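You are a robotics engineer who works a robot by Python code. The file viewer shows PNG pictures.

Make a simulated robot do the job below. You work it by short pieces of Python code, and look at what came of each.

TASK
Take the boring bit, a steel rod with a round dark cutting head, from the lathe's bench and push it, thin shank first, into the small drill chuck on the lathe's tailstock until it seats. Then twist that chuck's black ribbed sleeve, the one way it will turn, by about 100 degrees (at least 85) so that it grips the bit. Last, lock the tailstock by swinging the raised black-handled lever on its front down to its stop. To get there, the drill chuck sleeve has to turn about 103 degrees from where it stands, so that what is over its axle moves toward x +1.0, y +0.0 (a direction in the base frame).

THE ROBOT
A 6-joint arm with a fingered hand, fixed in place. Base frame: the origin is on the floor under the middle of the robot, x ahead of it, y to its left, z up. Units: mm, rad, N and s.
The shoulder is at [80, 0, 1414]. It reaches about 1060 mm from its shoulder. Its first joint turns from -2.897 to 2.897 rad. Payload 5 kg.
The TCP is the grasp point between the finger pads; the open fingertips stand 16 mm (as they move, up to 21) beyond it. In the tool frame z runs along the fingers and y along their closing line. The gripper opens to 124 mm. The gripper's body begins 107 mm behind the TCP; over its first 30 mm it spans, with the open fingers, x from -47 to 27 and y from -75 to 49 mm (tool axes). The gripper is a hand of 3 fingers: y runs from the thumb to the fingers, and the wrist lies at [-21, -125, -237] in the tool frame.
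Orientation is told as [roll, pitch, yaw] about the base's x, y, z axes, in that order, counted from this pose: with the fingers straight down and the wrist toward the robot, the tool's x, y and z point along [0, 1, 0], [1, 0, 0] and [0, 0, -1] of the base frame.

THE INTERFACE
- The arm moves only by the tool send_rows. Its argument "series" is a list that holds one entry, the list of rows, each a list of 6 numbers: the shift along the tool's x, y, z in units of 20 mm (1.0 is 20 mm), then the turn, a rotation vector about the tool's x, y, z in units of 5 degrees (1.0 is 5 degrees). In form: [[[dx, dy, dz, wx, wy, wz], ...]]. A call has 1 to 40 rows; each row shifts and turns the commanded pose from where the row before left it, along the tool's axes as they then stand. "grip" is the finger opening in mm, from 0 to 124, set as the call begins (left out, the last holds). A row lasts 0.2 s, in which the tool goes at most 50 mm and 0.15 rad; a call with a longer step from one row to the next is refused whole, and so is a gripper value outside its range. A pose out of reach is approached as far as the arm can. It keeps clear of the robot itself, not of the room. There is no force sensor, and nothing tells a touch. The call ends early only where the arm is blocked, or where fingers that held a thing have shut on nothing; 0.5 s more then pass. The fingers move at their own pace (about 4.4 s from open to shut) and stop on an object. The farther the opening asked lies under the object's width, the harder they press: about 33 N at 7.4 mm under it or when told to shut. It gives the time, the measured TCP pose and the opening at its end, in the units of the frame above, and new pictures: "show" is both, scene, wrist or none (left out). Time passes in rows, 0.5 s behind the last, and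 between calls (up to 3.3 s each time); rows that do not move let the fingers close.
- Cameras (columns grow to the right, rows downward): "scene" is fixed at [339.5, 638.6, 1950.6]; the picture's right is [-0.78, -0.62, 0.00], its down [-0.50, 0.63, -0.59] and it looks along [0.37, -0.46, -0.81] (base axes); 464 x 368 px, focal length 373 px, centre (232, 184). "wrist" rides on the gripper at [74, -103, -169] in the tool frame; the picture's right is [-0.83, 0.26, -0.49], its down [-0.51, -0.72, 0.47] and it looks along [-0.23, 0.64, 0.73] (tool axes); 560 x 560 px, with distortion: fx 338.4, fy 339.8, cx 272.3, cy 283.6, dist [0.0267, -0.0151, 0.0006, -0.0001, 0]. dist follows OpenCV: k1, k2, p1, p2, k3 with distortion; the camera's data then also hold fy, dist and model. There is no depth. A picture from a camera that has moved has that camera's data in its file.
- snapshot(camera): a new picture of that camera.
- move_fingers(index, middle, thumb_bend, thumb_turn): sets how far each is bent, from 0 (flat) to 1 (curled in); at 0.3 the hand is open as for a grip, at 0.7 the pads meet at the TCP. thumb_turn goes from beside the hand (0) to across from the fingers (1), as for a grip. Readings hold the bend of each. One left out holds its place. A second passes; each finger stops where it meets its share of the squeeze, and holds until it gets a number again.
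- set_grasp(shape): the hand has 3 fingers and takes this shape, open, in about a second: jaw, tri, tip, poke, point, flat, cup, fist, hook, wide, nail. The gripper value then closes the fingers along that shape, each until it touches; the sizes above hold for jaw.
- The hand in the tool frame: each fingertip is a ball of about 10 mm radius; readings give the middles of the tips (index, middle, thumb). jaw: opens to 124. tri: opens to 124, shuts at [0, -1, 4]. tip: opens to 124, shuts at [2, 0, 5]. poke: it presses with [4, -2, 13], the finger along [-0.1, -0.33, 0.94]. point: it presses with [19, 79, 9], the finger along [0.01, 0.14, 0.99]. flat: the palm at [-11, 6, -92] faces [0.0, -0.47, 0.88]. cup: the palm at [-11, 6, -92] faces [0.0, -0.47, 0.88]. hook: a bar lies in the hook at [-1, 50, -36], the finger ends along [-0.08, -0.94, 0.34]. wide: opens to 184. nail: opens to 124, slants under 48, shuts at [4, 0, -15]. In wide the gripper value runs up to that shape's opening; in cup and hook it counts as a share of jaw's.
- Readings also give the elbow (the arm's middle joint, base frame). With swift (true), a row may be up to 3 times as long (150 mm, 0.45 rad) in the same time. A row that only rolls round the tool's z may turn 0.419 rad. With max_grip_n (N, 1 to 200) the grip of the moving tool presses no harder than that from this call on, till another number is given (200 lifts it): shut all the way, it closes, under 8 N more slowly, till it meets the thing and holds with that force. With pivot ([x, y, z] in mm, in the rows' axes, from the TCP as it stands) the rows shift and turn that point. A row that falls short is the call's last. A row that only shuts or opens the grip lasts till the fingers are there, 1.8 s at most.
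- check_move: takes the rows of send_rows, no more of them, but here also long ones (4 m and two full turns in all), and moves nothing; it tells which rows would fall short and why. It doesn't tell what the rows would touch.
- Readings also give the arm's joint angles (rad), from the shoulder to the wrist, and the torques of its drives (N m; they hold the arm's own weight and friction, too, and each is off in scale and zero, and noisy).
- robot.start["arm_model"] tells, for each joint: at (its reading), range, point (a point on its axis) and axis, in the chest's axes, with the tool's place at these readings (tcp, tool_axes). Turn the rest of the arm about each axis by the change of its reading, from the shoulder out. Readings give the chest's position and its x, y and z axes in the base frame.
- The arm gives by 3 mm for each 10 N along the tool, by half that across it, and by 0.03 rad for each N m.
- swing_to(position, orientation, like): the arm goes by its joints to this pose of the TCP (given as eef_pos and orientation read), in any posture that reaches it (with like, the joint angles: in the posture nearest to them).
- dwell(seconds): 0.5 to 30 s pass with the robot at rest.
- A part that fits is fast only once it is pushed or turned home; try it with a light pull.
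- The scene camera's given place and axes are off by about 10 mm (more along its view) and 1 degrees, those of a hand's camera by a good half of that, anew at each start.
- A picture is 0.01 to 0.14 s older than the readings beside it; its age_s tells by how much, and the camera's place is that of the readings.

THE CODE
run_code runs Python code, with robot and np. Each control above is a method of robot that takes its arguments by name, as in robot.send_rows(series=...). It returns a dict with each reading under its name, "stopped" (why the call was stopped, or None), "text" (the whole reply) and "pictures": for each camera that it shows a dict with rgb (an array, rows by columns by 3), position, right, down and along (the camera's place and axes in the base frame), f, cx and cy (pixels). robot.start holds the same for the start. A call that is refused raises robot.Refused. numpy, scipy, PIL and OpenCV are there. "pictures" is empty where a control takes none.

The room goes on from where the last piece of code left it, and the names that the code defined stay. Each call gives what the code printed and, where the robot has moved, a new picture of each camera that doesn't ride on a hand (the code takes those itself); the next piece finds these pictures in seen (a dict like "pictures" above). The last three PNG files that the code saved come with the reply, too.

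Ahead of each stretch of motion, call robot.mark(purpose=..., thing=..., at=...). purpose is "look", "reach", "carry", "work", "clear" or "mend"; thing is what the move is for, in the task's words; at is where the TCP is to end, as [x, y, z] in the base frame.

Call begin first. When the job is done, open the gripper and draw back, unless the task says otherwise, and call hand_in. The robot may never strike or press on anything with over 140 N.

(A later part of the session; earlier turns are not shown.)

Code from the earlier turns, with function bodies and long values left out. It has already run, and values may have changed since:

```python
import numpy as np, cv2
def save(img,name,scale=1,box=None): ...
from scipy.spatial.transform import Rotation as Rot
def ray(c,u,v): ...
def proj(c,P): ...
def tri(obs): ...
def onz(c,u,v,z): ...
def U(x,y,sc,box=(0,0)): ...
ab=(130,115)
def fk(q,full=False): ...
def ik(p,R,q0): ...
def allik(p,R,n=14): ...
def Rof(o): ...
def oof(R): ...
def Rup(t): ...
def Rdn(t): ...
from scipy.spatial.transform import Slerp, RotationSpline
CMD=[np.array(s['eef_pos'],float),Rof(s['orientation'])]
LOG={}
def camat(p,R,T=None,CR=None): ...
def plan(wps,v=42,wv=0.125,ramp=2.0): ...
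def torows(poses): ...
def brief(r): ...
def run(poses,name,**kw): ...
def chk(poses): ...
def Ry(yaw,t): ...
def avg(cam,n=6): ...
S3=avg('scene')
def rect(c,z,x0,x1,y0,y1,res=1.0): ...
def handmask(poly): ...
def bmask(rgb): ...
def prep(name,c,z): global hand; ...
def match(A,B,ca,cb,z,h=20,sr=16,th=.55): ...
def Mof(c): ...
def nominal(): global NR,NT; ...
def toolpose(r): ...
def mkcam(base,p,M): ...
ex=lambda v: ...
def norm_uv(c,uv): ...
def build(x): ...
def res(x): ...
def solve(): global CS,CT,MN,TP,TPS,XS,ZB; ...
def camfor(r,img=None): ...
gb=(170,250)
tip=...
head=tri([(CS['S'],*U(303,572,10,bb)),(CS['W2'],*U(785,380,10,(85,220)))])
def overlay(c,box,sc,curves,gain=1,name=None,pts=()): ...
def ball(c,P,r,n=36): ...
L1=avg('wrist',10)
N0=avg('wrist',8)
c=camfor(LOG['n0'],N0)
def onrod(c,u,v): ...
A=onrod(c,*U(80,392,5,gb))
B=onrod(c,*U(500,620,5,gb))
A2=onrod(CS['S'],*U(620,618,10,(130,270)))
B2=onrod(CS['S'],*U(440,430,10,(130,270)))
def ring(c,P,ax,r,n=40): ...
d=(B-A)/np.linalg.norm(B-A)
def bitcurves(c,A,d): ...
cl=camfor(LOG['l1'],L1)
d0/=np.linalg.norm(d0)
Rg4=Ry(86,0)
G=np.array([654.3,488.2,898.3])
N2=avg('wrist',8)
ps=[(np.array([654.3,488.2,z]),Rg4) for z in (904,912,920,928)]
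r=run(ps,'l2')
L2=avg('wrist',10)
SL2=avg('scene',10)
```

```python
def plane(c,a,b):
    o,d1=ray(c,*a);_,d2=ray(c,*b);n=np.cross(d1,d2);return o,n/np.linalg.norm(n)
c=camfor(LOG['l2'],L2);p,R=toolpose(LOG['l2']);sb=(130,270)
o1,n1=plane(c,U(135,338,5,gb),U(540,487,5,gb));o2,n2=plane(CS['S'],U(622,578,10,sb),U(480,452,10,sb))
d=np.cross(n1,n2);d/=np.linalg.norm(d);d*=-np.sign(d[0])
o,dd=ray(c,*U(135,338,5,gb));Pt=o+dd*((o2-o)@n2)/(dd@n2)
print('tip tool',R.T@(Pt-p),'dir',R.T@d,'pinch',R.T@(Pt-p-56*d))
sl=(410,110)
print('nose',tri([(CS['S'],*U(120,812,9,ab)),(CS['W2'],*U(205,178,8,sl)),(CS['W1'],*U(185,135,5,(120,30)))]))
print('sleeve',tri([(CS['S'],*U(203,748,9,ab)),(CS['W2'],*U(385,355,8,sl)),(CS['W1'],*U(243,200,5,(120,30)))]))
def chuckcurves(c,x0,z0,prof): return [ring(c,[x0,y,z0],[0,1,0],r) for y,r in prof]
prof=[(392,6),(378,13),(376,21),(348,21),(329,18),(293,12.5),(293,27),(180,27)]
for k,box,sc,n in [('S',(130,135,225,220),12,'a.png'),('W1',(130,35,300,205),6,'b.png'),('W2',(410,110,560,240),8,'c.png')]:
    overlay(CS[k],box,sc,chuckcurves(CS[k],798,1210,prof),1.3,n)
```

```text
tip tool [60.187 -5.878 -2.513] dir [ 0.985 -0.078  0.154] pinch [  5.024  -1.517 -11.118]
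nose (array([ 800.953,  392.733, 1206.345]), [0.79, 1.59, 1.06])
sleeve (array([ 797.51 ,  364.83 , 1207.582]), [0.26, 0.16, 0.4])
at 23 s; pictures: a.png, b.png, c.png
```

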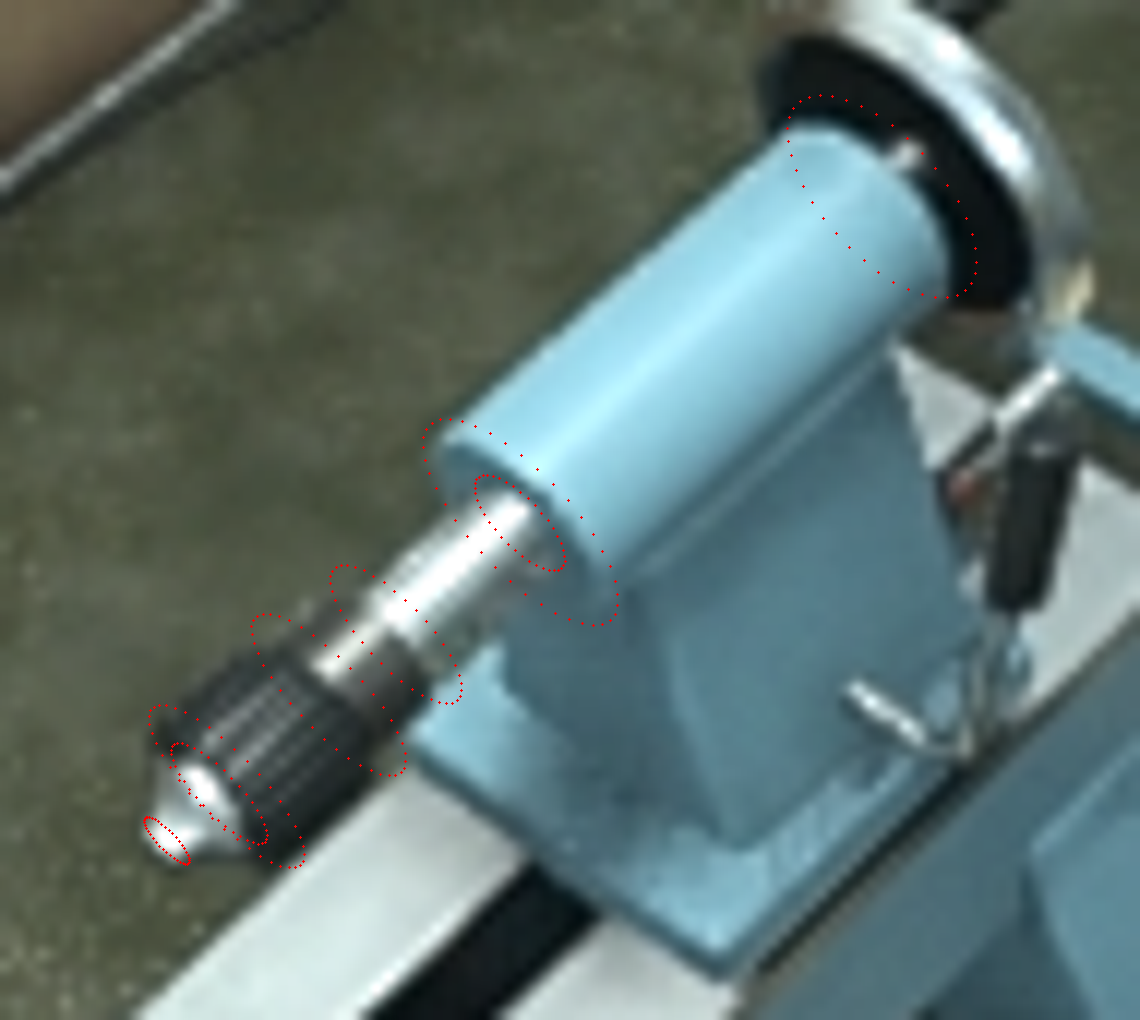

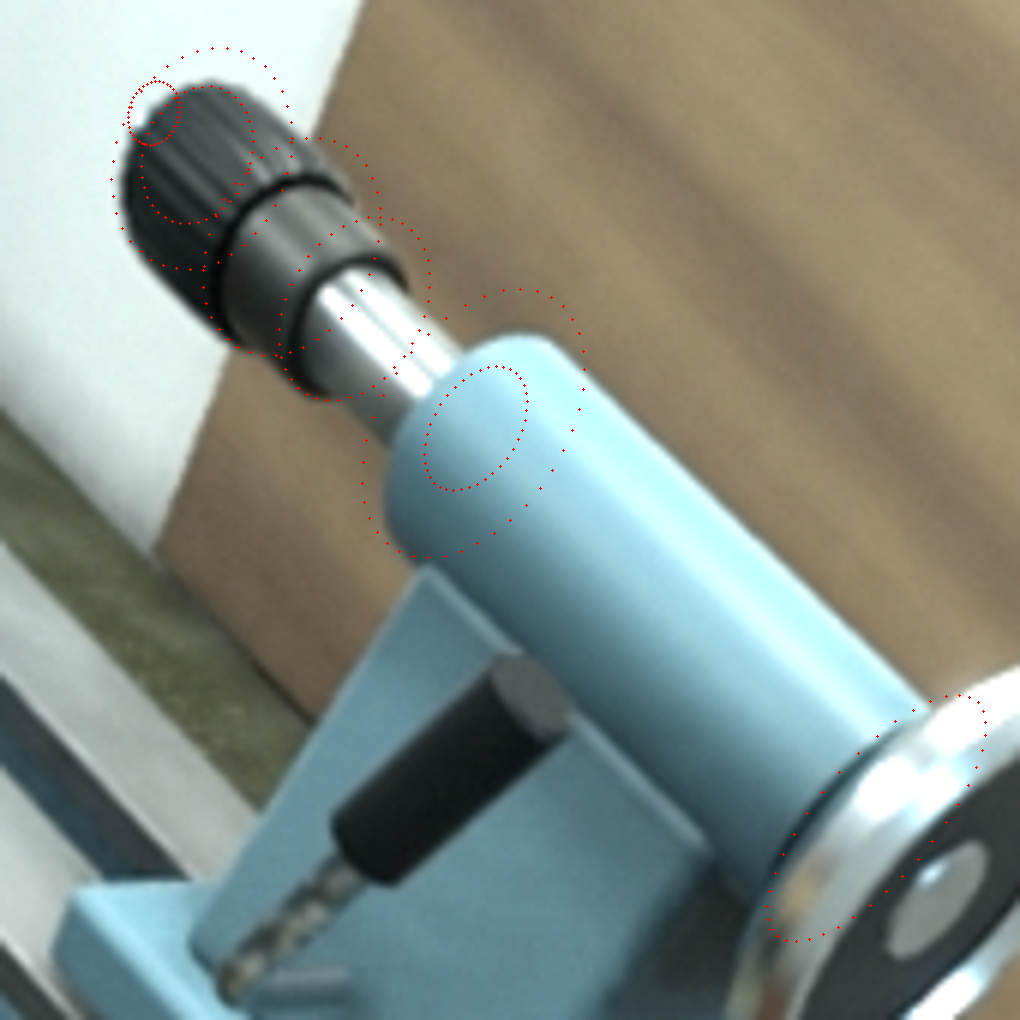

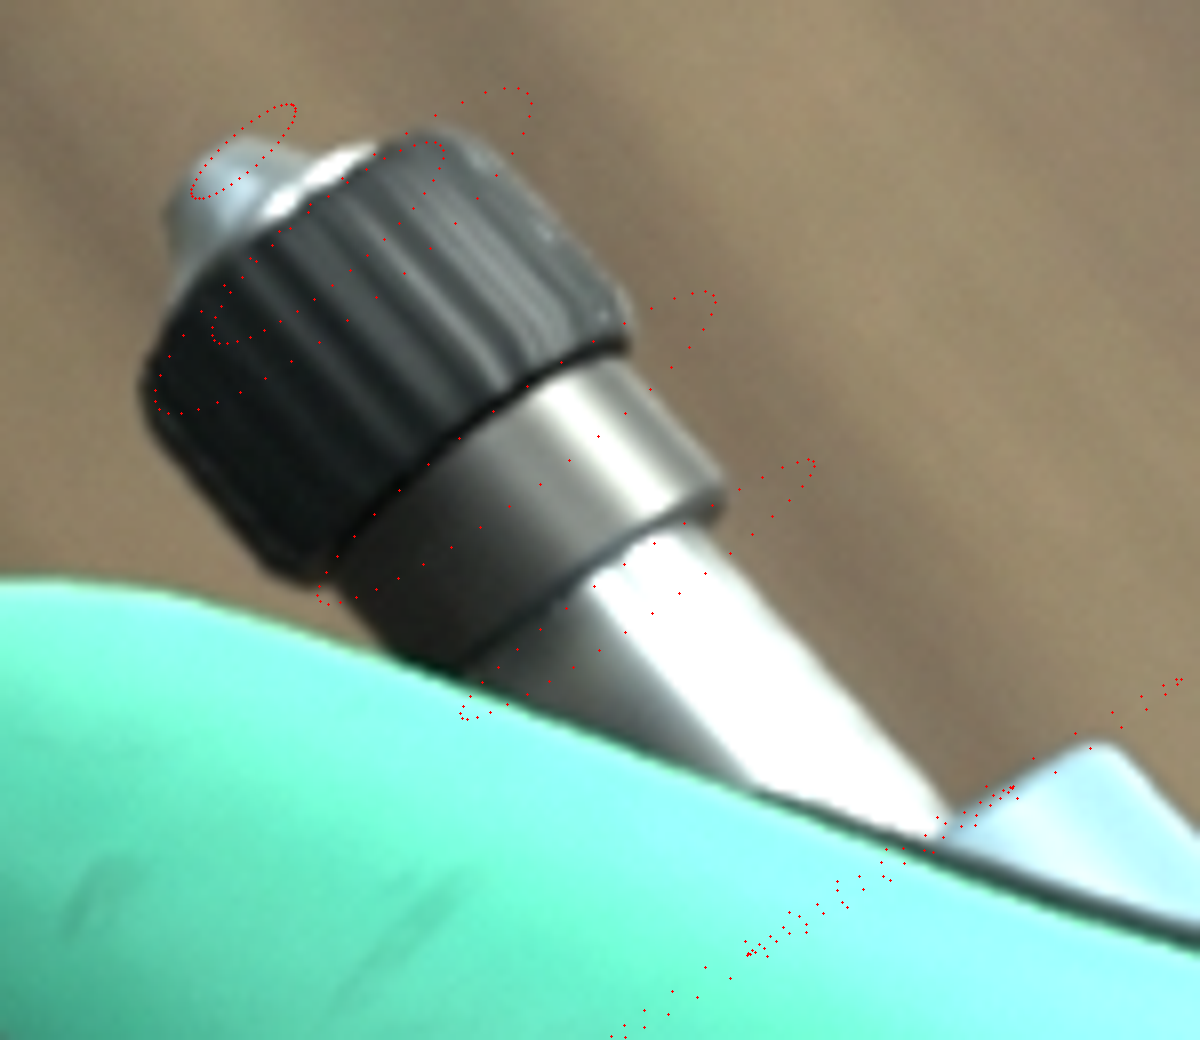

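```python
def axview(c,x0,z0,y0,y1,h=28,res=0.1,gain=1.3,grid=True,slope=0):
    v=np.array([x0,0,z0])-c['position'];v[1]=0;v/=np.linalg.norm(v);n=np.array([-v[2],0,v[0]])
    Yg,Hg=np.meshgrid(np.arange(y1,y0,-res),np.arange(h,-h,-res))
    P=np.array([x0,0,z0])+Yg[...,None]*np.array([0,1,0])+Hg[...,None]*n
    uv=proj(c,P.reshape(-1,3)).reshape(*Yg.shape,2).astype(np.float32)
    im=np.clip(cv2.remap(np.asarray(c['rgb'],np.float32),uv[...,0],uv[...,1],cv2.INTER_CUBIC)*gain,0,255).astype(np.uint8).copy()
    if grid:
        for hh in range(-int(h//5)*5,int(h),5):
            j=int(round((h-hh)/res))
            if j<im.shape[0]: im[j,::(4 if hh==0 else 12)]=(255,0,0) if hh==0 else (255,255,0)
        for y in range(int(np.ceil(y0/10))*10,int(y1),10):
            i=int(round((y1-y)/res))
            if i<im.shape[1]: im[::12,i]=(255,255,0);cv2.putText(im,str(y),(i+2,12),0,.4,(255,255,255))
    return im,n
SA=dict(CS['S']);SA['rgb']=np.mean([SL2['rgb'],S3['rgb']],0)
o=[axview(c,797.5,1207.3,270,405) for c in (SA,CS['W1'],CS['W2'])]
print([x[1] for x in o]);save(np.vstack([x[0] for x in o]),'a.png')
o=[axview(c,797.5,1207.3,140,800,h=60,res=.45) for c in (SA,CS['W1'])]
save(np.vstack([x[0] for x in o]),'b.png')
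```

```text
[array([0.847, 0.   , 0.531]), array([0.351, 0.   , 0.936]), array([0.195, 0.   , 0.981])]
at 23 s; pictures: a.png, b.png
```

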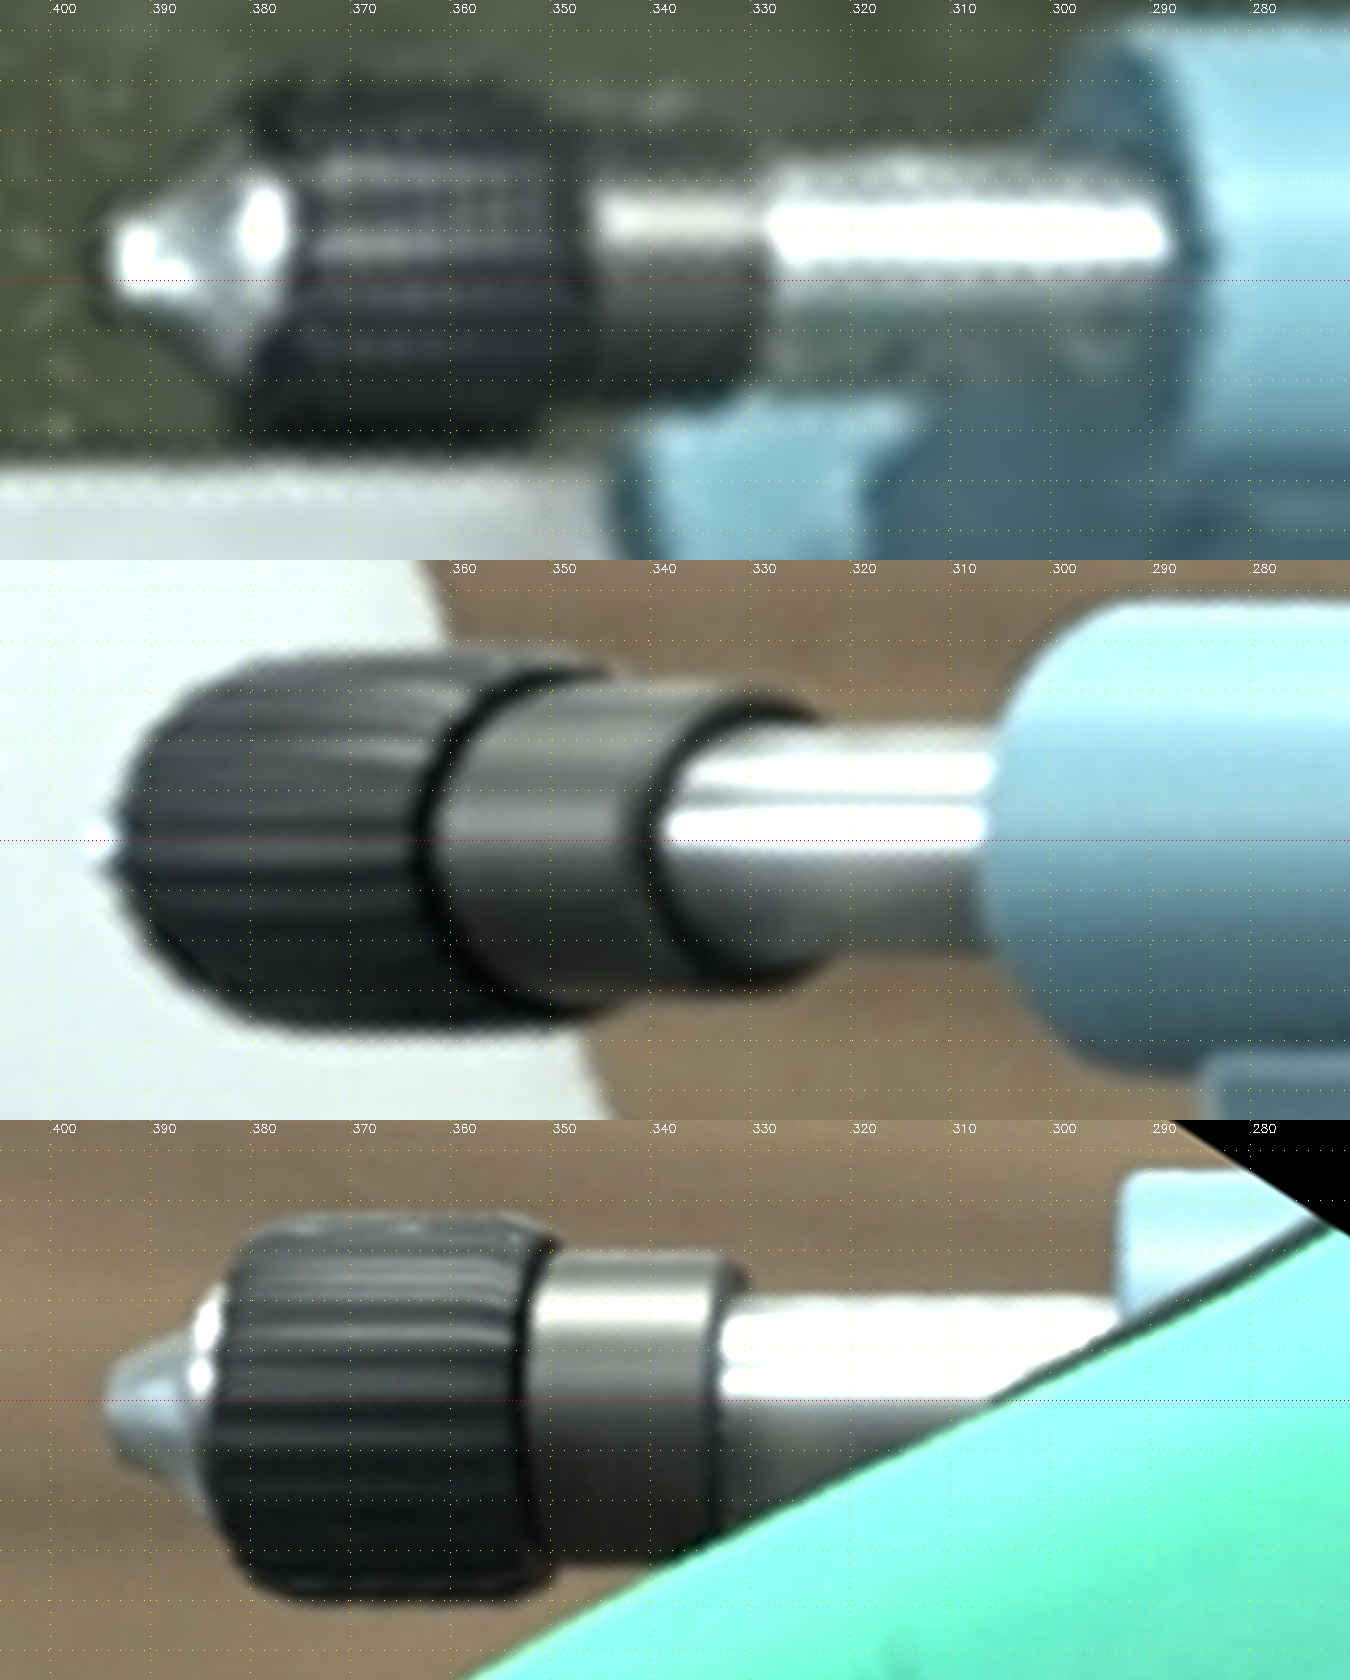

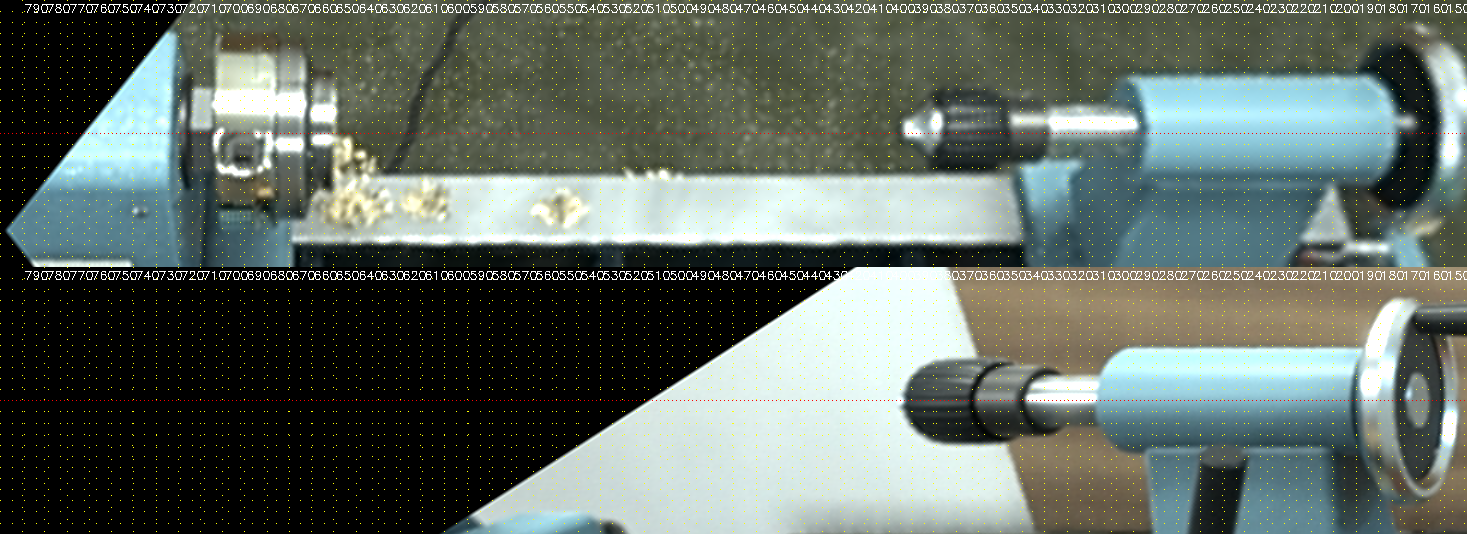

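```python
AXP=np.array([800.1,0,1206.0]);YN=394.
BT=np.array([60.2,-5.9,-2.5]);BD=np.array([.985,-.078,.154]);BD/=np.linalg.norm(BD)
def align(a,b):
    ax=np.cross(a,b);n=np.linalg.norm(ax);return Rot.from_rotvec(ax/max(n,1e-12)*np.arctan2(n,a@b)).as_matrix()
def inspose(t,ytip):
    R=Rup(t)@align(BD,np.array([1.,0,0]));return AXP+[0,ytip,0]-R@BT,R
pe,Re=inspose(112,414);print(pe)
sl_=Slerp([0,1],Rot.from_matrix([CMD[1],Re]))
ps=plan([((660,487,1010),sl_(.12).as_matrix()),((700,482,1150),sl_(.52).as_matrix()),(pe,Re)],v=30,wv=.11)
def trace(ps,q):
    for p,R in ps:
        q,e=ik(p,R,q);pts=fk(q,True)[2]
        print(p.round(),q.round(2),round(e,1),'elbow',pts[3].round(),'wrist',pts[5].round(),'knuckle',(p+R@[0,60,-50]).round())
trace(ps[::2]+ps[-1:],LOG['l2']['joint angles']);chk(ps)
Wn=avg('wrist',6)
save(np.hstack([np.clip(x['rgb'][300:380,185:335]*1.5,0,255) for x in (LOG['l2']['pictures']['wrist'],Wn)]),'a.png',5)
```

```text
[ 811.469  473.371 1209.298]
[655. 488. 938.] [-0.56  0.78  0.    0.98  0.5  -1.37 -0.96] 0.0 elbow [ 352.  170. 1148.] wrist [ 664.  367. 1178.] knuckle [657. 549. 987.]
[658. 487. 987.] [-0.6   0.82  0.    1.07  0.37 -1.5  -0.96] 0.0 elbow [ 353.  186. 1160.] wrist [ 651.  392. 1238.] knuckle [ 652.  553. 1029.]
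[ 664.  486. 1036.] [-0.66  0.87  0.    1.13  0.2  -1.61 -1.03] 0.0 elbow [ 352.  211. 1179.] wrist [ 629.  426. 1296.] knuckle [ 648.  556. 1067.]
[ 671.  485. 1076.] [-0.72  0.92  0.    1.14  0.02 -1.67 -1.13] 0.0 elbow [ 348.  233. 1196.] wrist [ 606.  459. 1336.] knuckle [ 646.  557. 1094.]
[ 681.  484. 1111.] [-0.77  0.96  0.    1.14 -0.15 -1.7  -1.26] 0.0 elbow [ 341.  253. 1210.] wrist [ 582.  489. 1362.] knuckle [ 649.  555. 1115.]
[ 693.  483. 1139.] [-0.82  0.98  0.    1.13 -0.32 -1.69 -1.39] 0.0 elbow [ 331.  267. 1216.] wrist [ 560.  513. 1371.] knuckle [ 655.  550. 1127.]
[ 707.  481. 1158.] [-0.86  0.97  0.    1.12 -0.48 -1.65 -1.52] 0.0 elbow [ 320.  276. 1214.] wrist [ 541.  532. 1364.] knuckle [ 666.  543. 1132.]
[ 724.  480. 1175.] [-0.88  0.96  0.    1.11 -0.62 -1.57 -1.65] 0.0 elbow [ 311.  279. 1208.] wrist [ 528.  543. 1349.] knuckle [ 683.  533. 1135.]
[ 745.  478. 1190.] [-0.89  0.93  0.    1.1  -0.76 -1.46 -1.77] 0.0 elbow [ 305.  276. 1198.] wrist [ 523.  546. 1327.] knuckle [ 706.  521. 1138.]
[ 770.  476. 1202.] [-0.88  0.9   0.    1.08 -0.88 -1.33 -1.87] 0.0 elbow [ 303.  269. 1186.] wrist [ 527.  542. 1297.] knuckle [ 736.  507. 1139.]
[ 797.  474. 1208.] [-0.86  0.86  0.    1.05 -1.   -1.16 -1.94] 0.0 elbow [ 304.  257. 1175.] wrist [ 539.  530. 1261.] knuckle [ 770.  493. 1138.]
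[ 811.  473. 1209.] [-0.84  0.85  0.    1.02 -1.06 -1.07 -1.96] 0.0 elbow [ 306.  251. 1169.] wrist [ 548.  521. 1241.] knuckle [ 788.  486. 1136.]
[ 811.  473. 1209.] [-0.84  0.85  0.    1.02 -1.06 -1.07 -1.96] 0.0 elbow [ 306.  251. 1169.] wrist [ 548.  521. 1241.] knuckle [ 788.  486. 1136.]
23 every row is in reach
fingertips at the last pose, as now bent (base frame): [[802.0, 469.0, 1193.0], [750.0, 495.0, 1189.0], [792.0, 471.0, 1213.0]]
at 23 s; pictures: scene, a.png
```

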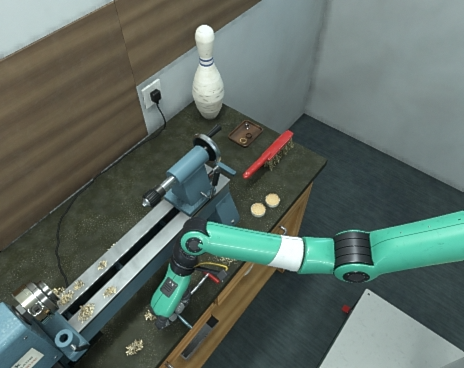

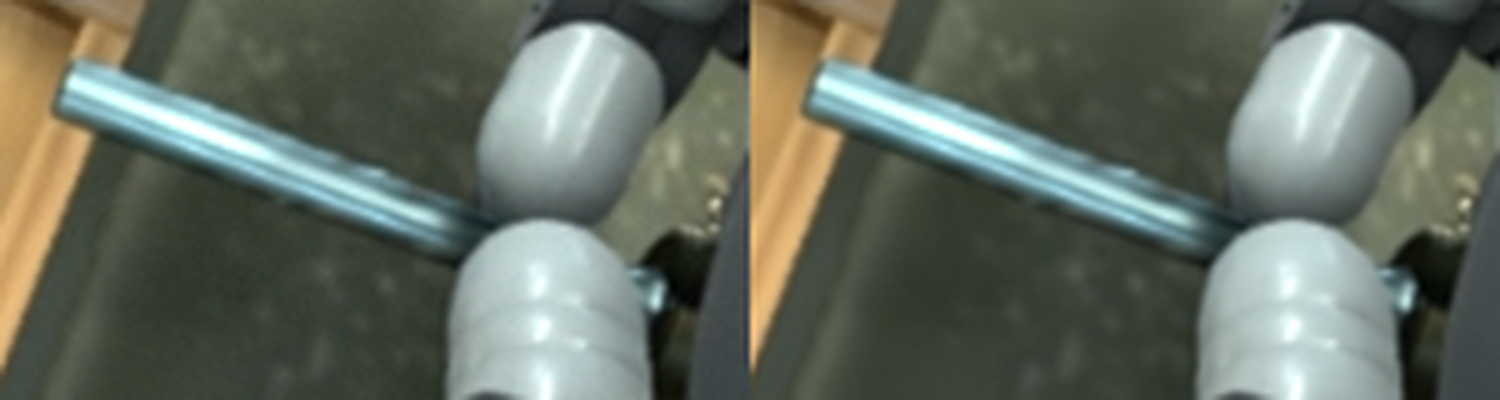

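```python
TI=116
pe,Re=inspose(TI,413)
sl_=Slerp([0,1],Rot.from_matrix([CMD[1],Re]))
ps=plan([((660,487,1010),sl_(.12).as_matrix()),((700,482,1150),sl_(.52).as_matrix()),(pe,Re)],v=30,wv=.11)
robot.mark(purpose='carry',thing='boring bit',at=pe.tolist())
r=run(ps,'c1')
C1=avg('wrist',10);SC1=avg('scene',16)
def scam(img):
    c=dict(CS['S']);c['rgb']=img['rgb'];return c
save(C1['rgb'],'w.png',2)
o=[axview(c,AXP[0],AXP[2],345,510,h=26,res=.11,gain=1.15) for c in (scam(SC1),camfor(r,C1))]
print([x[1] for x in o],toolpose(r)[0]);save(np.vstack([x[0] for x in o]),'a.png')
```

```text
stopped None t 28.3 pos [812.8, 470.8, 1207.7] cmd [ 811.211  472.371 1210.083] ori err deg [-0.22   0.263 -0.028]
 width 1.7 bend [0.75, 1.0, 0.53, 1.0] tips [[5.4, 10.2, -15.1], [-13.5, -4.3, -69.8], [2.9, -12.6, -17.1]] 
 q [-0.838, 0.833, 0.0, 1.004, -1.148, -1.021, -1.888] tau [-0.28, 27.65, -0.15, 13.43, -1.99, 1.32, -0.35]
[array([0.846, 0.   , 0.533]), array([0.05 , 0.   , 0.999])] [ 811.623  471.76  1207.33 ]
at 28 s; pictures: scene, w.png, a.png
```

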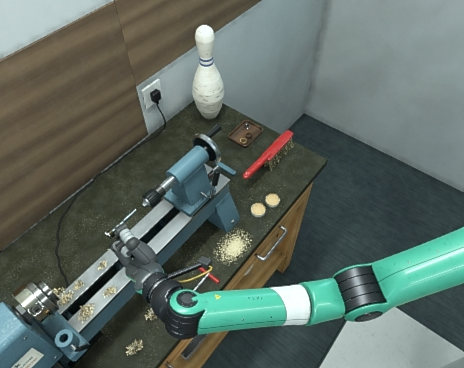

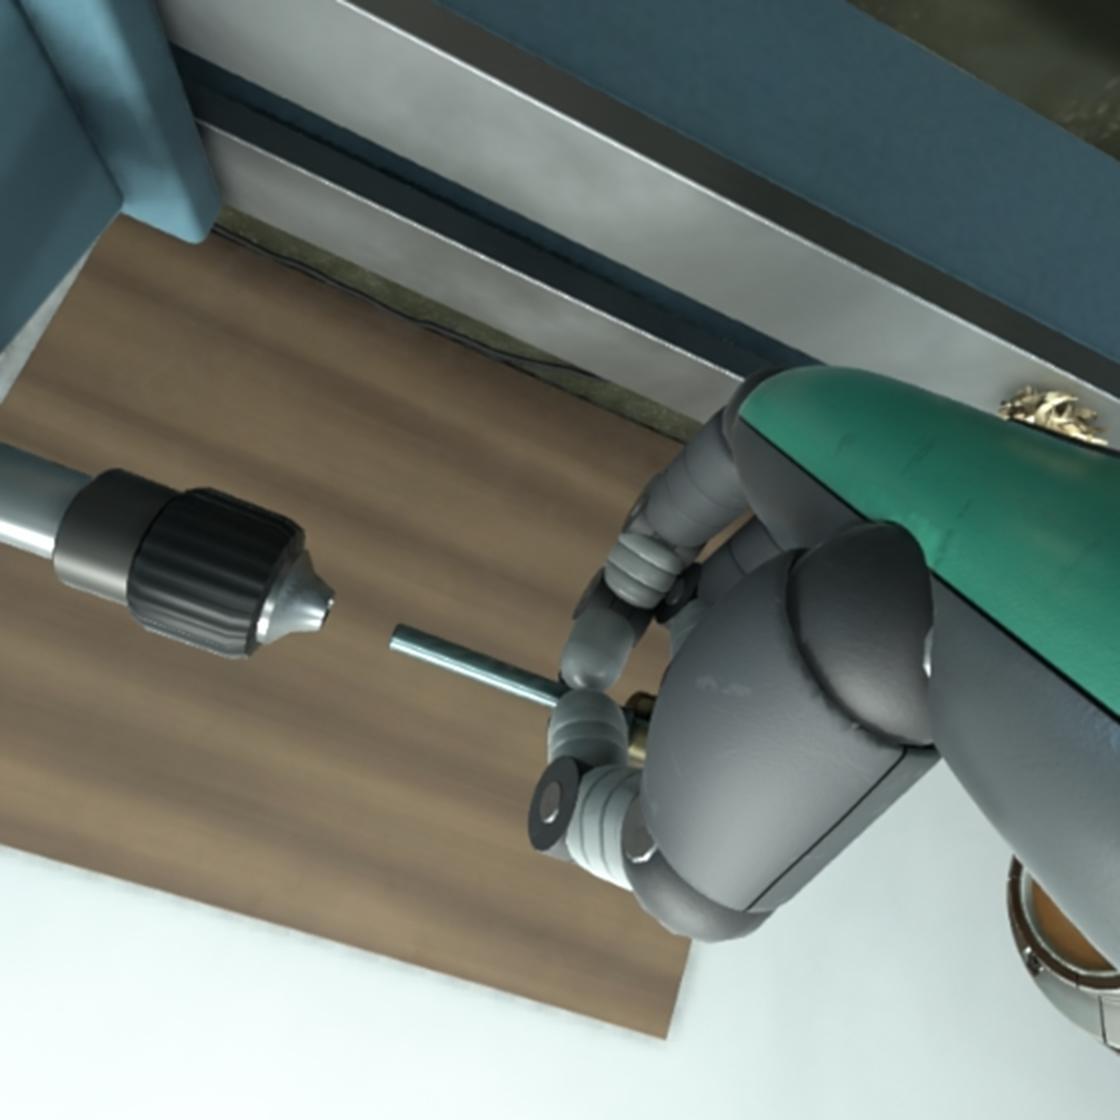

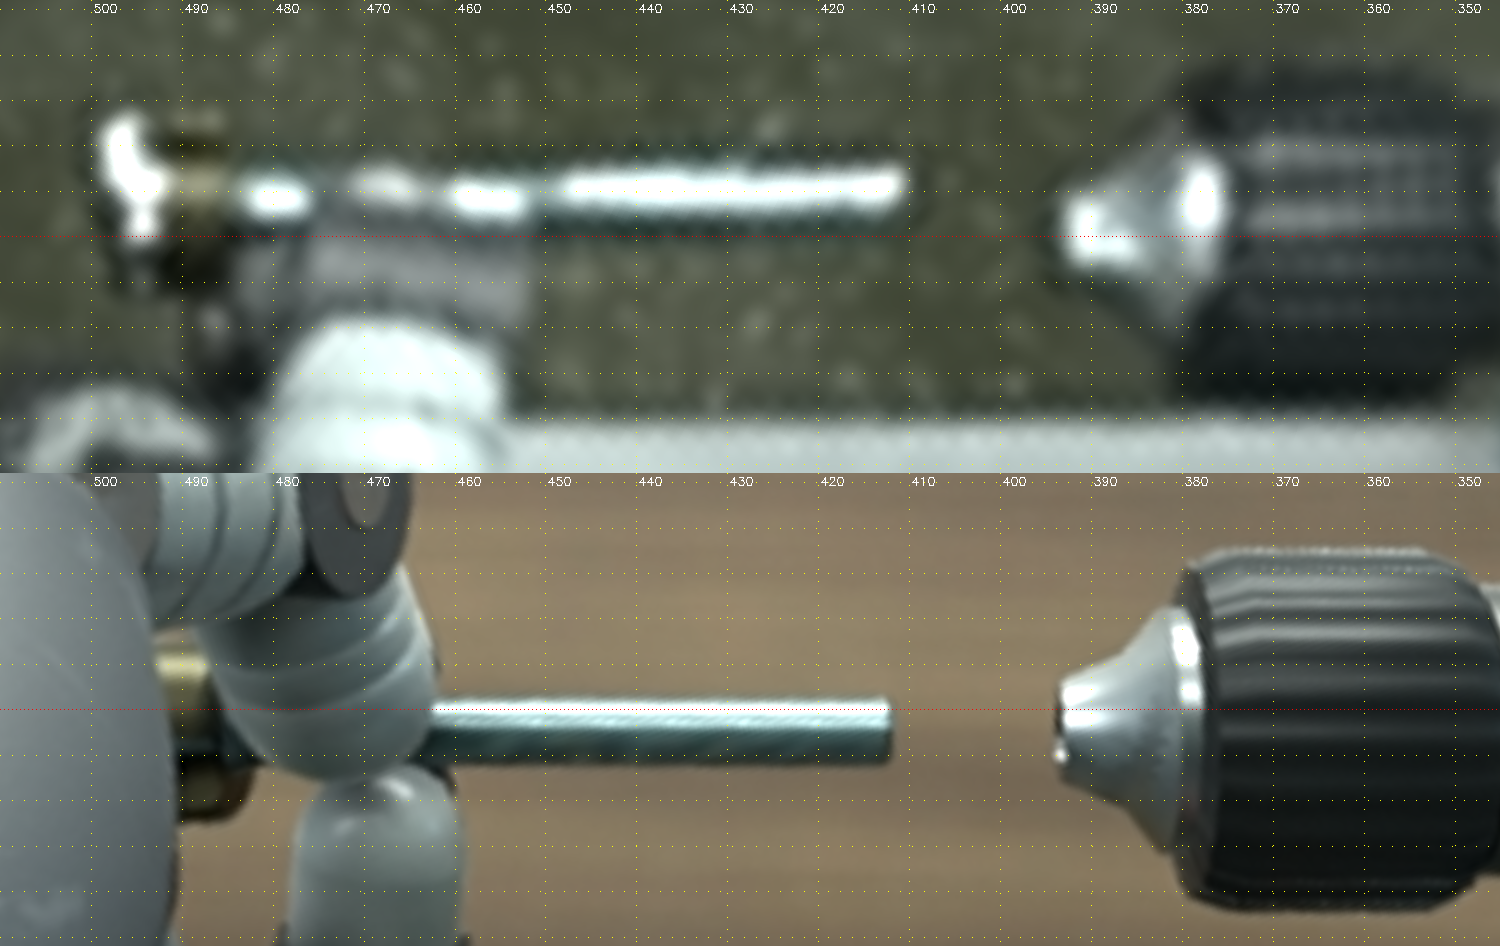

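```python
a,_=axview(scam(SC1),AXP[0],AXP[2],345,510,h=26,res=.11,gain=1,grid=False)
b,_=axview(SA,AXP[0],AXP[2],345,510,h=26,res=.11,gain=1,grid=False)
df=np.clip(128+2*(a.astype(float)-b),0,255);df[236,::4]=(255,0,0)
save(np.vstack([a,df]),'a.png')
p,R=toolpose(LOG['c1']);F=[p+R@np.array(f) for f in LOG['c1']['fingertips']]
overlay(scam(SC1),(95,180,175,260),14,[ball(CS['S'],f,10) for f in F]+bitcurves(CS['S'],p+R@BT,-R@BD),1.1,'b.png')
def prof(c,y0,y1,h=26):
    im,_=axview(c,AXP[0],AXP[2],y0,y1,h=h,res=.1,gain=1,grid=False);return im.astype(float).mean(1)
hh=np.arange(26,-26,-.1)
for nm,pr in [('rod',prof(scam(SC1),416,445)),('rodbg',prof(SA,416,445)),('sleeve',prof(scam(SC1),358,374)),('quill',prof(scam(SC1),302,322))]:
    print(nm,[(int(round(h_)),int(v)) for h_,v in zip(hh[::10],pr.mean(1)[::10])])
```

```text
rod [(26, 62), (25, 62), (24, 62), (23, 61), (22, 61), (21, 60), (20, 60), (19, 61), (18, 62), (17, 63), (16, 64), (15, 64), (14, 65), (13, 67), (12, 68), (11, 63), (10, 56), (9, 61), (8, 95), (7, 158), (6, 221), (5, 238), (4, 201), (3, 135), (2, 78), (1, 52), (0, 53), (-1, 64), (-2, 71), (-3, 73), (-4, 73), (-5, 73), (-6, 72), (-7, 71), (-8, 71), (-9, 73), (-10, 74), (-11, 73), (-12, 71), (-13, 71), (-14, 71), (-15, 72), (-16, 71), (-17, 68), (-18, 65), (-19, 72), (-20, 99), (-21, 136), (-22, 166), (-23, 177), (-24, 178), (-25, 176)]
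rodbg [(26, 62), (25, 62), (24, 62), (23, 61), (22, 60), (21, 60), (20, 60), (19, 60), (18, 61), (17, 62), (16, 63), (15, 63), (14, 63), (13, 65), (12, 67), (11, 67), (10, 66), (9, 66), (8, 66), (7, 65), (6, 65), (5, 67), (4, 69), (3, 69), (2, 67), (1, 68), (0, 69), (-1, 69), (-2, 69), (-3, 70), (-4, 71), (-5, 71), (-6, 70), (-7, 69), (-8, 70), (-9, 72), (-10, 73), (-11, 72), (-12, 71), (-13, 70), (-14, 71), (-15, 72), (-16, 71), (-17, 67), (-18, 64), (-19, 72), (-20, 99), (-21, 137), (-22, 166), (-23, 178), (-24, 178), (-25, 177)]
sleeve [(26, 60), (25, 59), (24, 58), (23, 58), (22, 59), (21, 60), (20, 59), (19, 54), (18, 47), (17, 41), (16, 40), (15, 44), (14, 48), (13, 49), (12, 53), (11, 69), (10, 89), (9, 95), (8, 83), (7, 67), (6, 60), (5, 64), (4, 76), (3, 92), (2, 99), (1, 86), (0, 64), (-1, 53), (-2, 55), (-3, 59), (-4, 54), (-5, 43), (-6, 40), (-7, 44), (-8, 47), (-9, 42), (-10, 34), (-11, 30), (-12, 30), (-13, 29), (-14, 26), (-15, 21), (-16, 18), (-17, 20), (-18, 32), (-19, 58), (-20, 95), (-21, 134), (-22, 160), (-23, 168), (-24, 166), (-25, 162)]
quill [(26, 56), (25, 57), (24, 57), (23, 58), (22, 58), (21, 57), (20, 57), (19, 56), (18, 57), (17, 57), (16, 57), (15, 56), (14, 54), (13, 59), (12, 76), (11, 103), (10, 129), (9, 142), (8, 145), (7, 157), (6, 190), (5, 230), (4, 253), (3, 253), (2, 235), (1, 199), (0, 162), (-1, 140), (-2, 128), (-3, 115), (-4, 98), (-5, 85), (-6, 78), (-7, 77), (-8, 77), (-9, 76), (-10, 73), (-11, 71), (-12, 73), (-13, 82), (-14, 94), (-15, 102), (-16, 103), (-17, 99), (-18, 93), (-19, 88), (-20, 85), (-21, 84), (-22, 83), (-23, 82), (-24, 81), (-25, 81)]
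at 28 s; pictures: a.png, b.png
```

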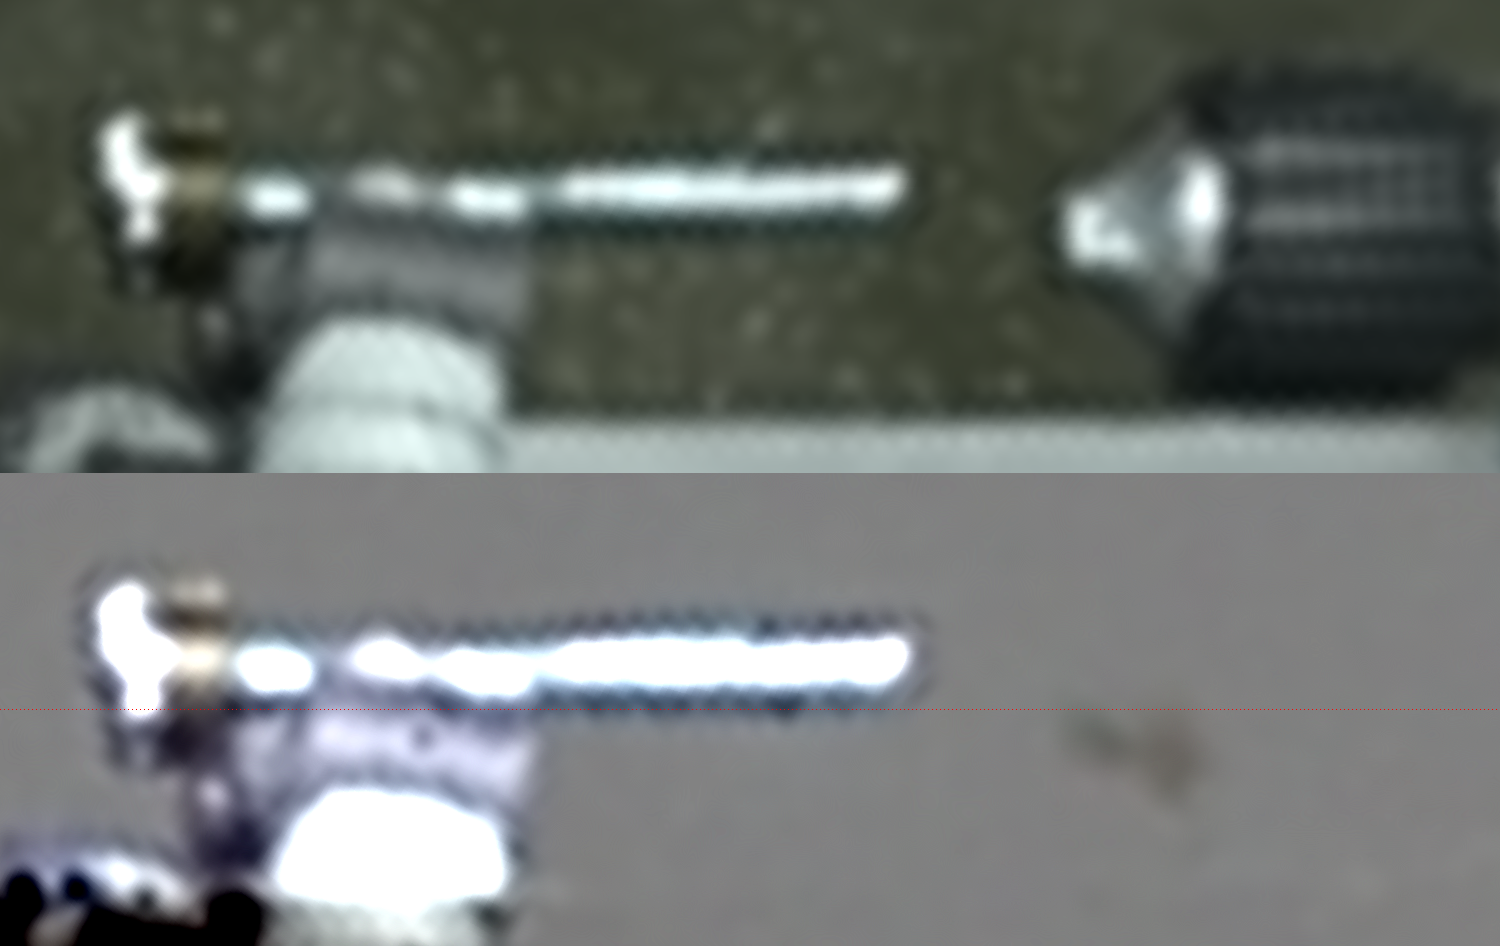

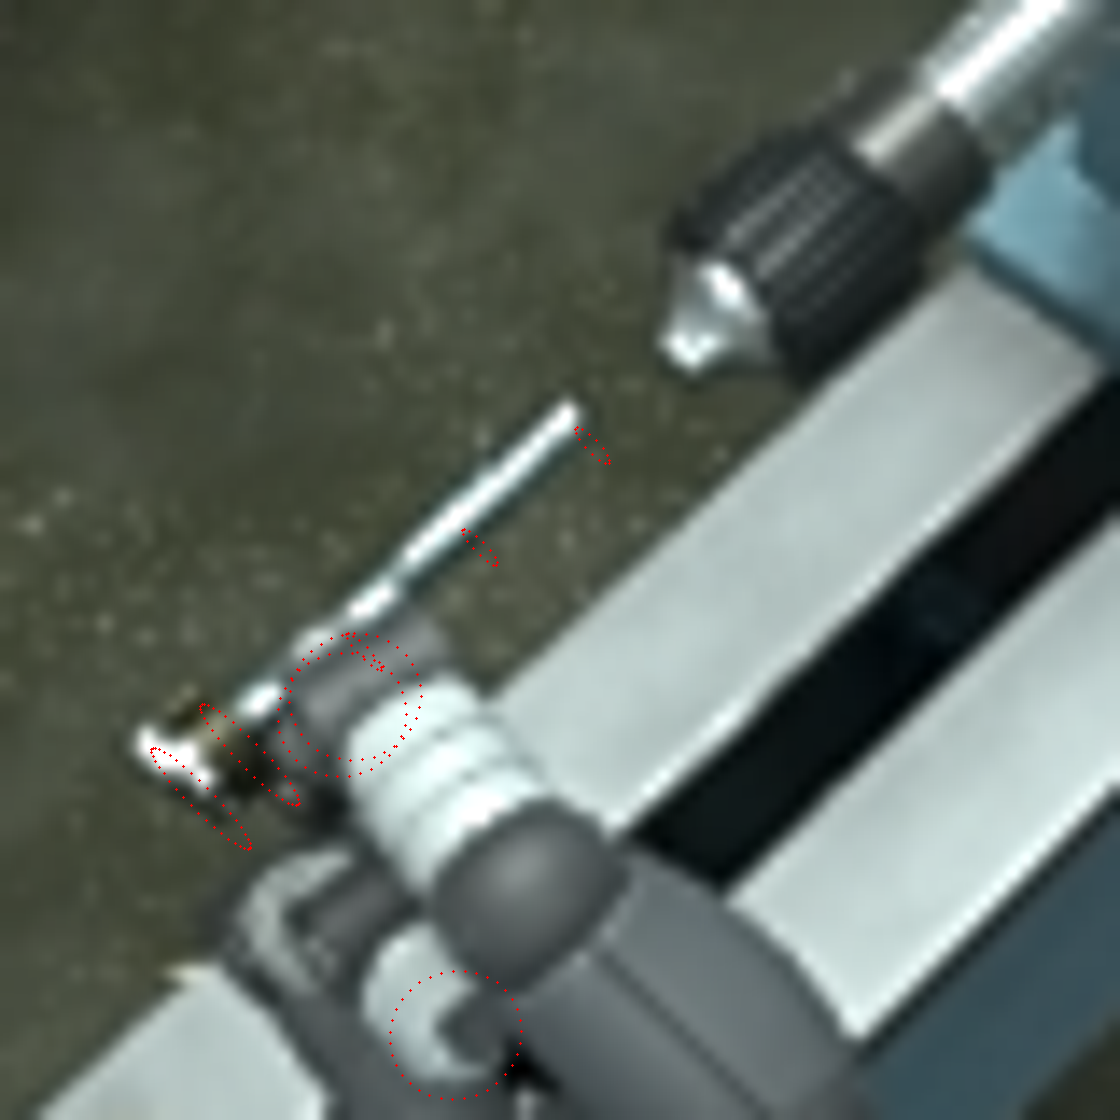

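```python
def nudge(d,rot=(0,0,0),n=3):
    p,R=CMD;tp=p+R@BT;out=[]
    for i in range(1,n+1):
        f=i/n;Q=ex(np.array(rot)*f)@R;out.append((tp+np.array(d)*f-Q@BT,Q))
    return out
def look(r,y0=345,y1=500):
    global WC,SC
    WC=camfor(r,avg('wrist',8));SC=scam(avg('scene',16))
    o=[axview(c,AXP[0],AXP[2],y0,y1,h=26,res=.11,gain=1.1) for c in (SC,WC)]
    print('tool',toolpose(r)[0]);save(np.vstack([x[0] for x in o]),'a.png')
def hl(c,y0,y1):
    pr=(prof(c,y0,y1)-prof(SA,y0,y1)).mean(1);pr[abs(hh)>12]=0;w_=np.clip(pr-.3*pr.max(),0,None);return round((w_*hh).sum()/w_.sum(),2)
def wedges(c,y0,y1):
    pr=prof(c,y0,y1);f=(pr[:,0]-pr[:,2])/(pr.sum(1)+30);bg=np.median(np.r_[f[:20],f[-20:]]);m=np.where(f<bg*.5)[0];return round((hh[m[0]]+hh[m[-1]])/2,2),round(hh[m[0]]-hh[m[-1]],2)
print('before',[hl(scam(SC1),a,a+12) for a in (414,426,436)],[wedges(camfor(LOG['c1'],C1),a,b) for a,b in ((358,372),(390,392),(415,425),(445,455))])
ps=nudge([-5.2,-14.5,.3],(0,0,-.7),3)
robot.mark(purpose='carry',thing='boring bit',at=ps[-1][0].tolist())
r=run(ps,'c2');look(r)
print([hl(SC,a,a+12) for a in (400,412,422)],[wedges(WC,a,b) for a,b in ((358,372),(390,392),(401,411),(430,440))])
```

```text
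before [np.float64(5.16), np.float64(5.17), np.float64(5.29)] [(np.float64(-1.8), np.float64(39.6)), (np.float64(-1.85), np.float64(12.7)), (np.float64(-2.2), np.float64(7.6)), (np.float64(-2.1), np.float64(7.6))]
stopped None t 29.2 pos [808.6, 456.6, 1208.7] cmd [ 806.736  457.731 1210.383] ori err deg [-0.185  0.386  0.226]
 width 1.7 bend [0.75, 1.0, 0.53, 1.0] tips [[5.4, 10.2, -15.1], [-13.5, -4.3, -69.8], [2.9, -12.6, -17.1]] 
 q [-0.831, 0.796, 0.0, 1.077, -1.127, -1.037, -1.927] tau [-0.57, 27.73, -0.38, 12.89, -2.05, 1.58, -0.23]
tool [ 807.85   458.024 1207.683]
[np.float64(1.74), np.float64(1.74), np.float64(1.42)] [(np.float64(-1.7), np.float64(39.4)), (np.float64(-1.7), np.float64(13.0)), (np.float64(-2.1), np.float64(7.8)), (np.float64(-2.0), np.float64(7.8))]
at 29 s; pictures: scene, a.png
```

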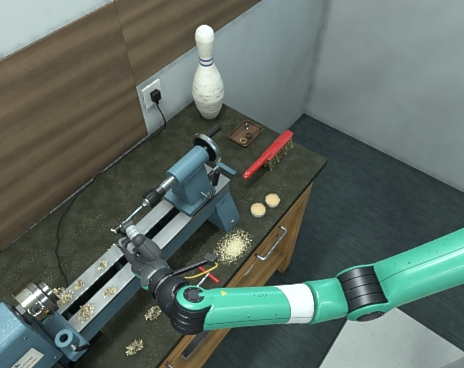

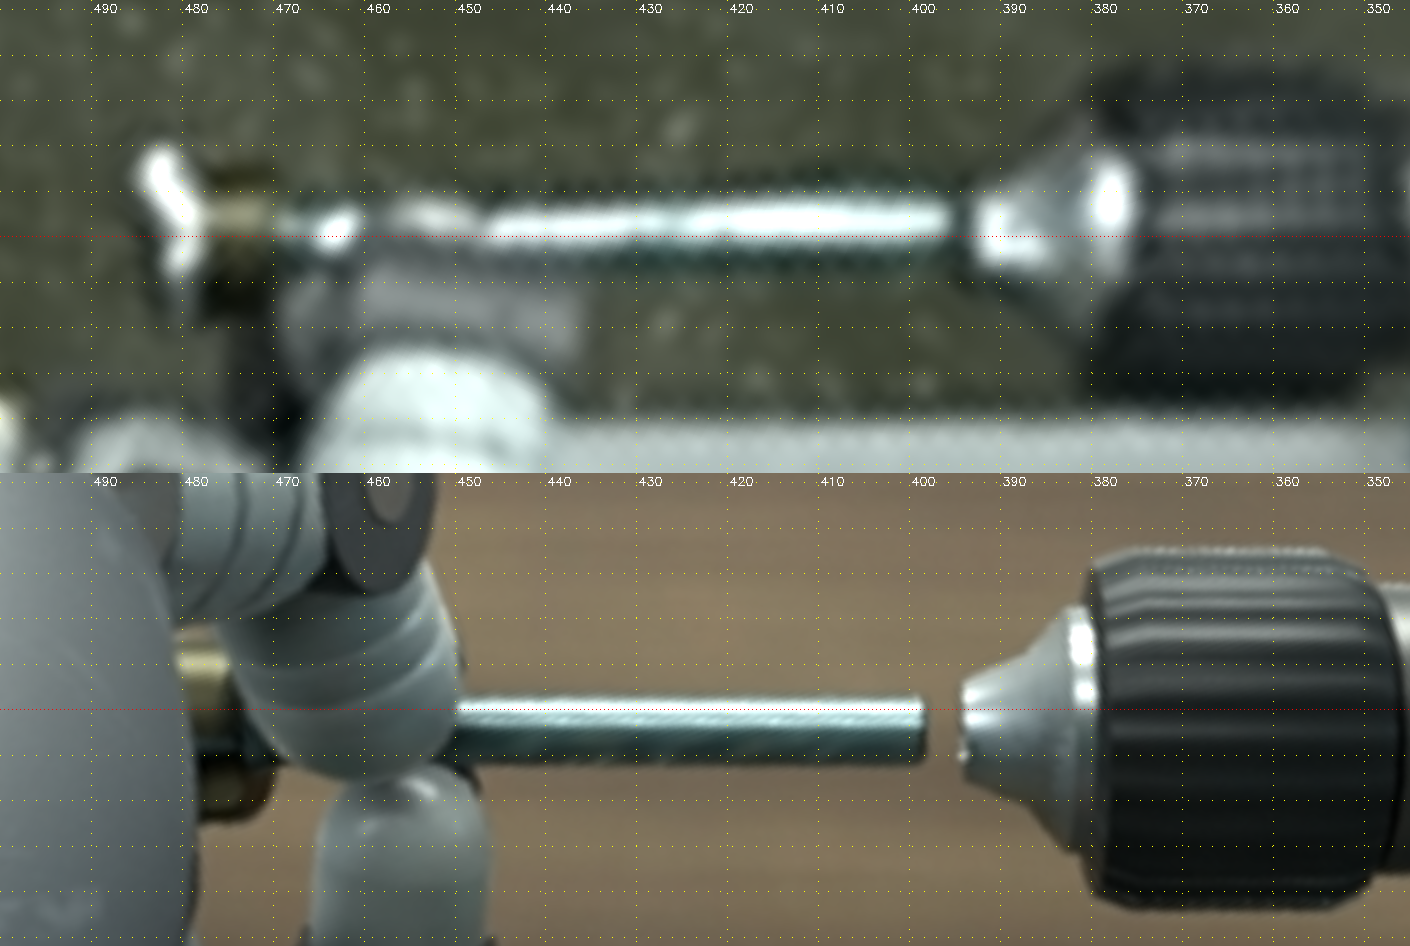

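```python
p0,R_=CMD
ps=[(p0+d,R_) for d in np.array([[-.9,-2,.35],[-.9,-4.5,.35],[-.9,-7,.35],[-.9,-9.5,.35],[-.9,-11.5,.35]])]
robot.mark(purpose='work',thing='boring bit into the drill chuck',at=(p0+[-.9,-35,.35]).tolist())
r=run(ps,'c3');look(r)
print([hl(SC,a,a+12) for a in (400,412,422)],[wedges(WC,a,b) for a,b in ((358,372),(390,392),(397,407),(420,430))])
```

```text
stopped None t 30.5 pos [806.9, 445.9, 1209.0] cmd [ 805.836  446.231 1210.733] ori err deg [-0.116  0.281  0.18 ]
 width 1.8 bend [0.75, 1.0, 0.53, 1.0] tips [[5.4, 10.2, -15.1], [-13.5, -4.3, -69.8], [2.9, -12.6, -17.1]] 
 q [-0.819, 0.768, 0.0, 1.129, -1.108, -1.038, -1.958] tau [-0.41, 27.65, 0.0, 12.63, -2.09, 1.61, -0.28]
tool [ 806.85   445.465 1207.811]
[np.float64(1.23), np.float64(1.16), np.float64(0.96)] [(np.float64(-2.5), np.float64(39.4)), (np.float64(-2.5), np.float64(12.8)), (np.float64(-2.35), np.float64(7.9)), (np.float64(-2.1), np.float64(7.8))]
at 31 s; pictures: scene, a.png
```

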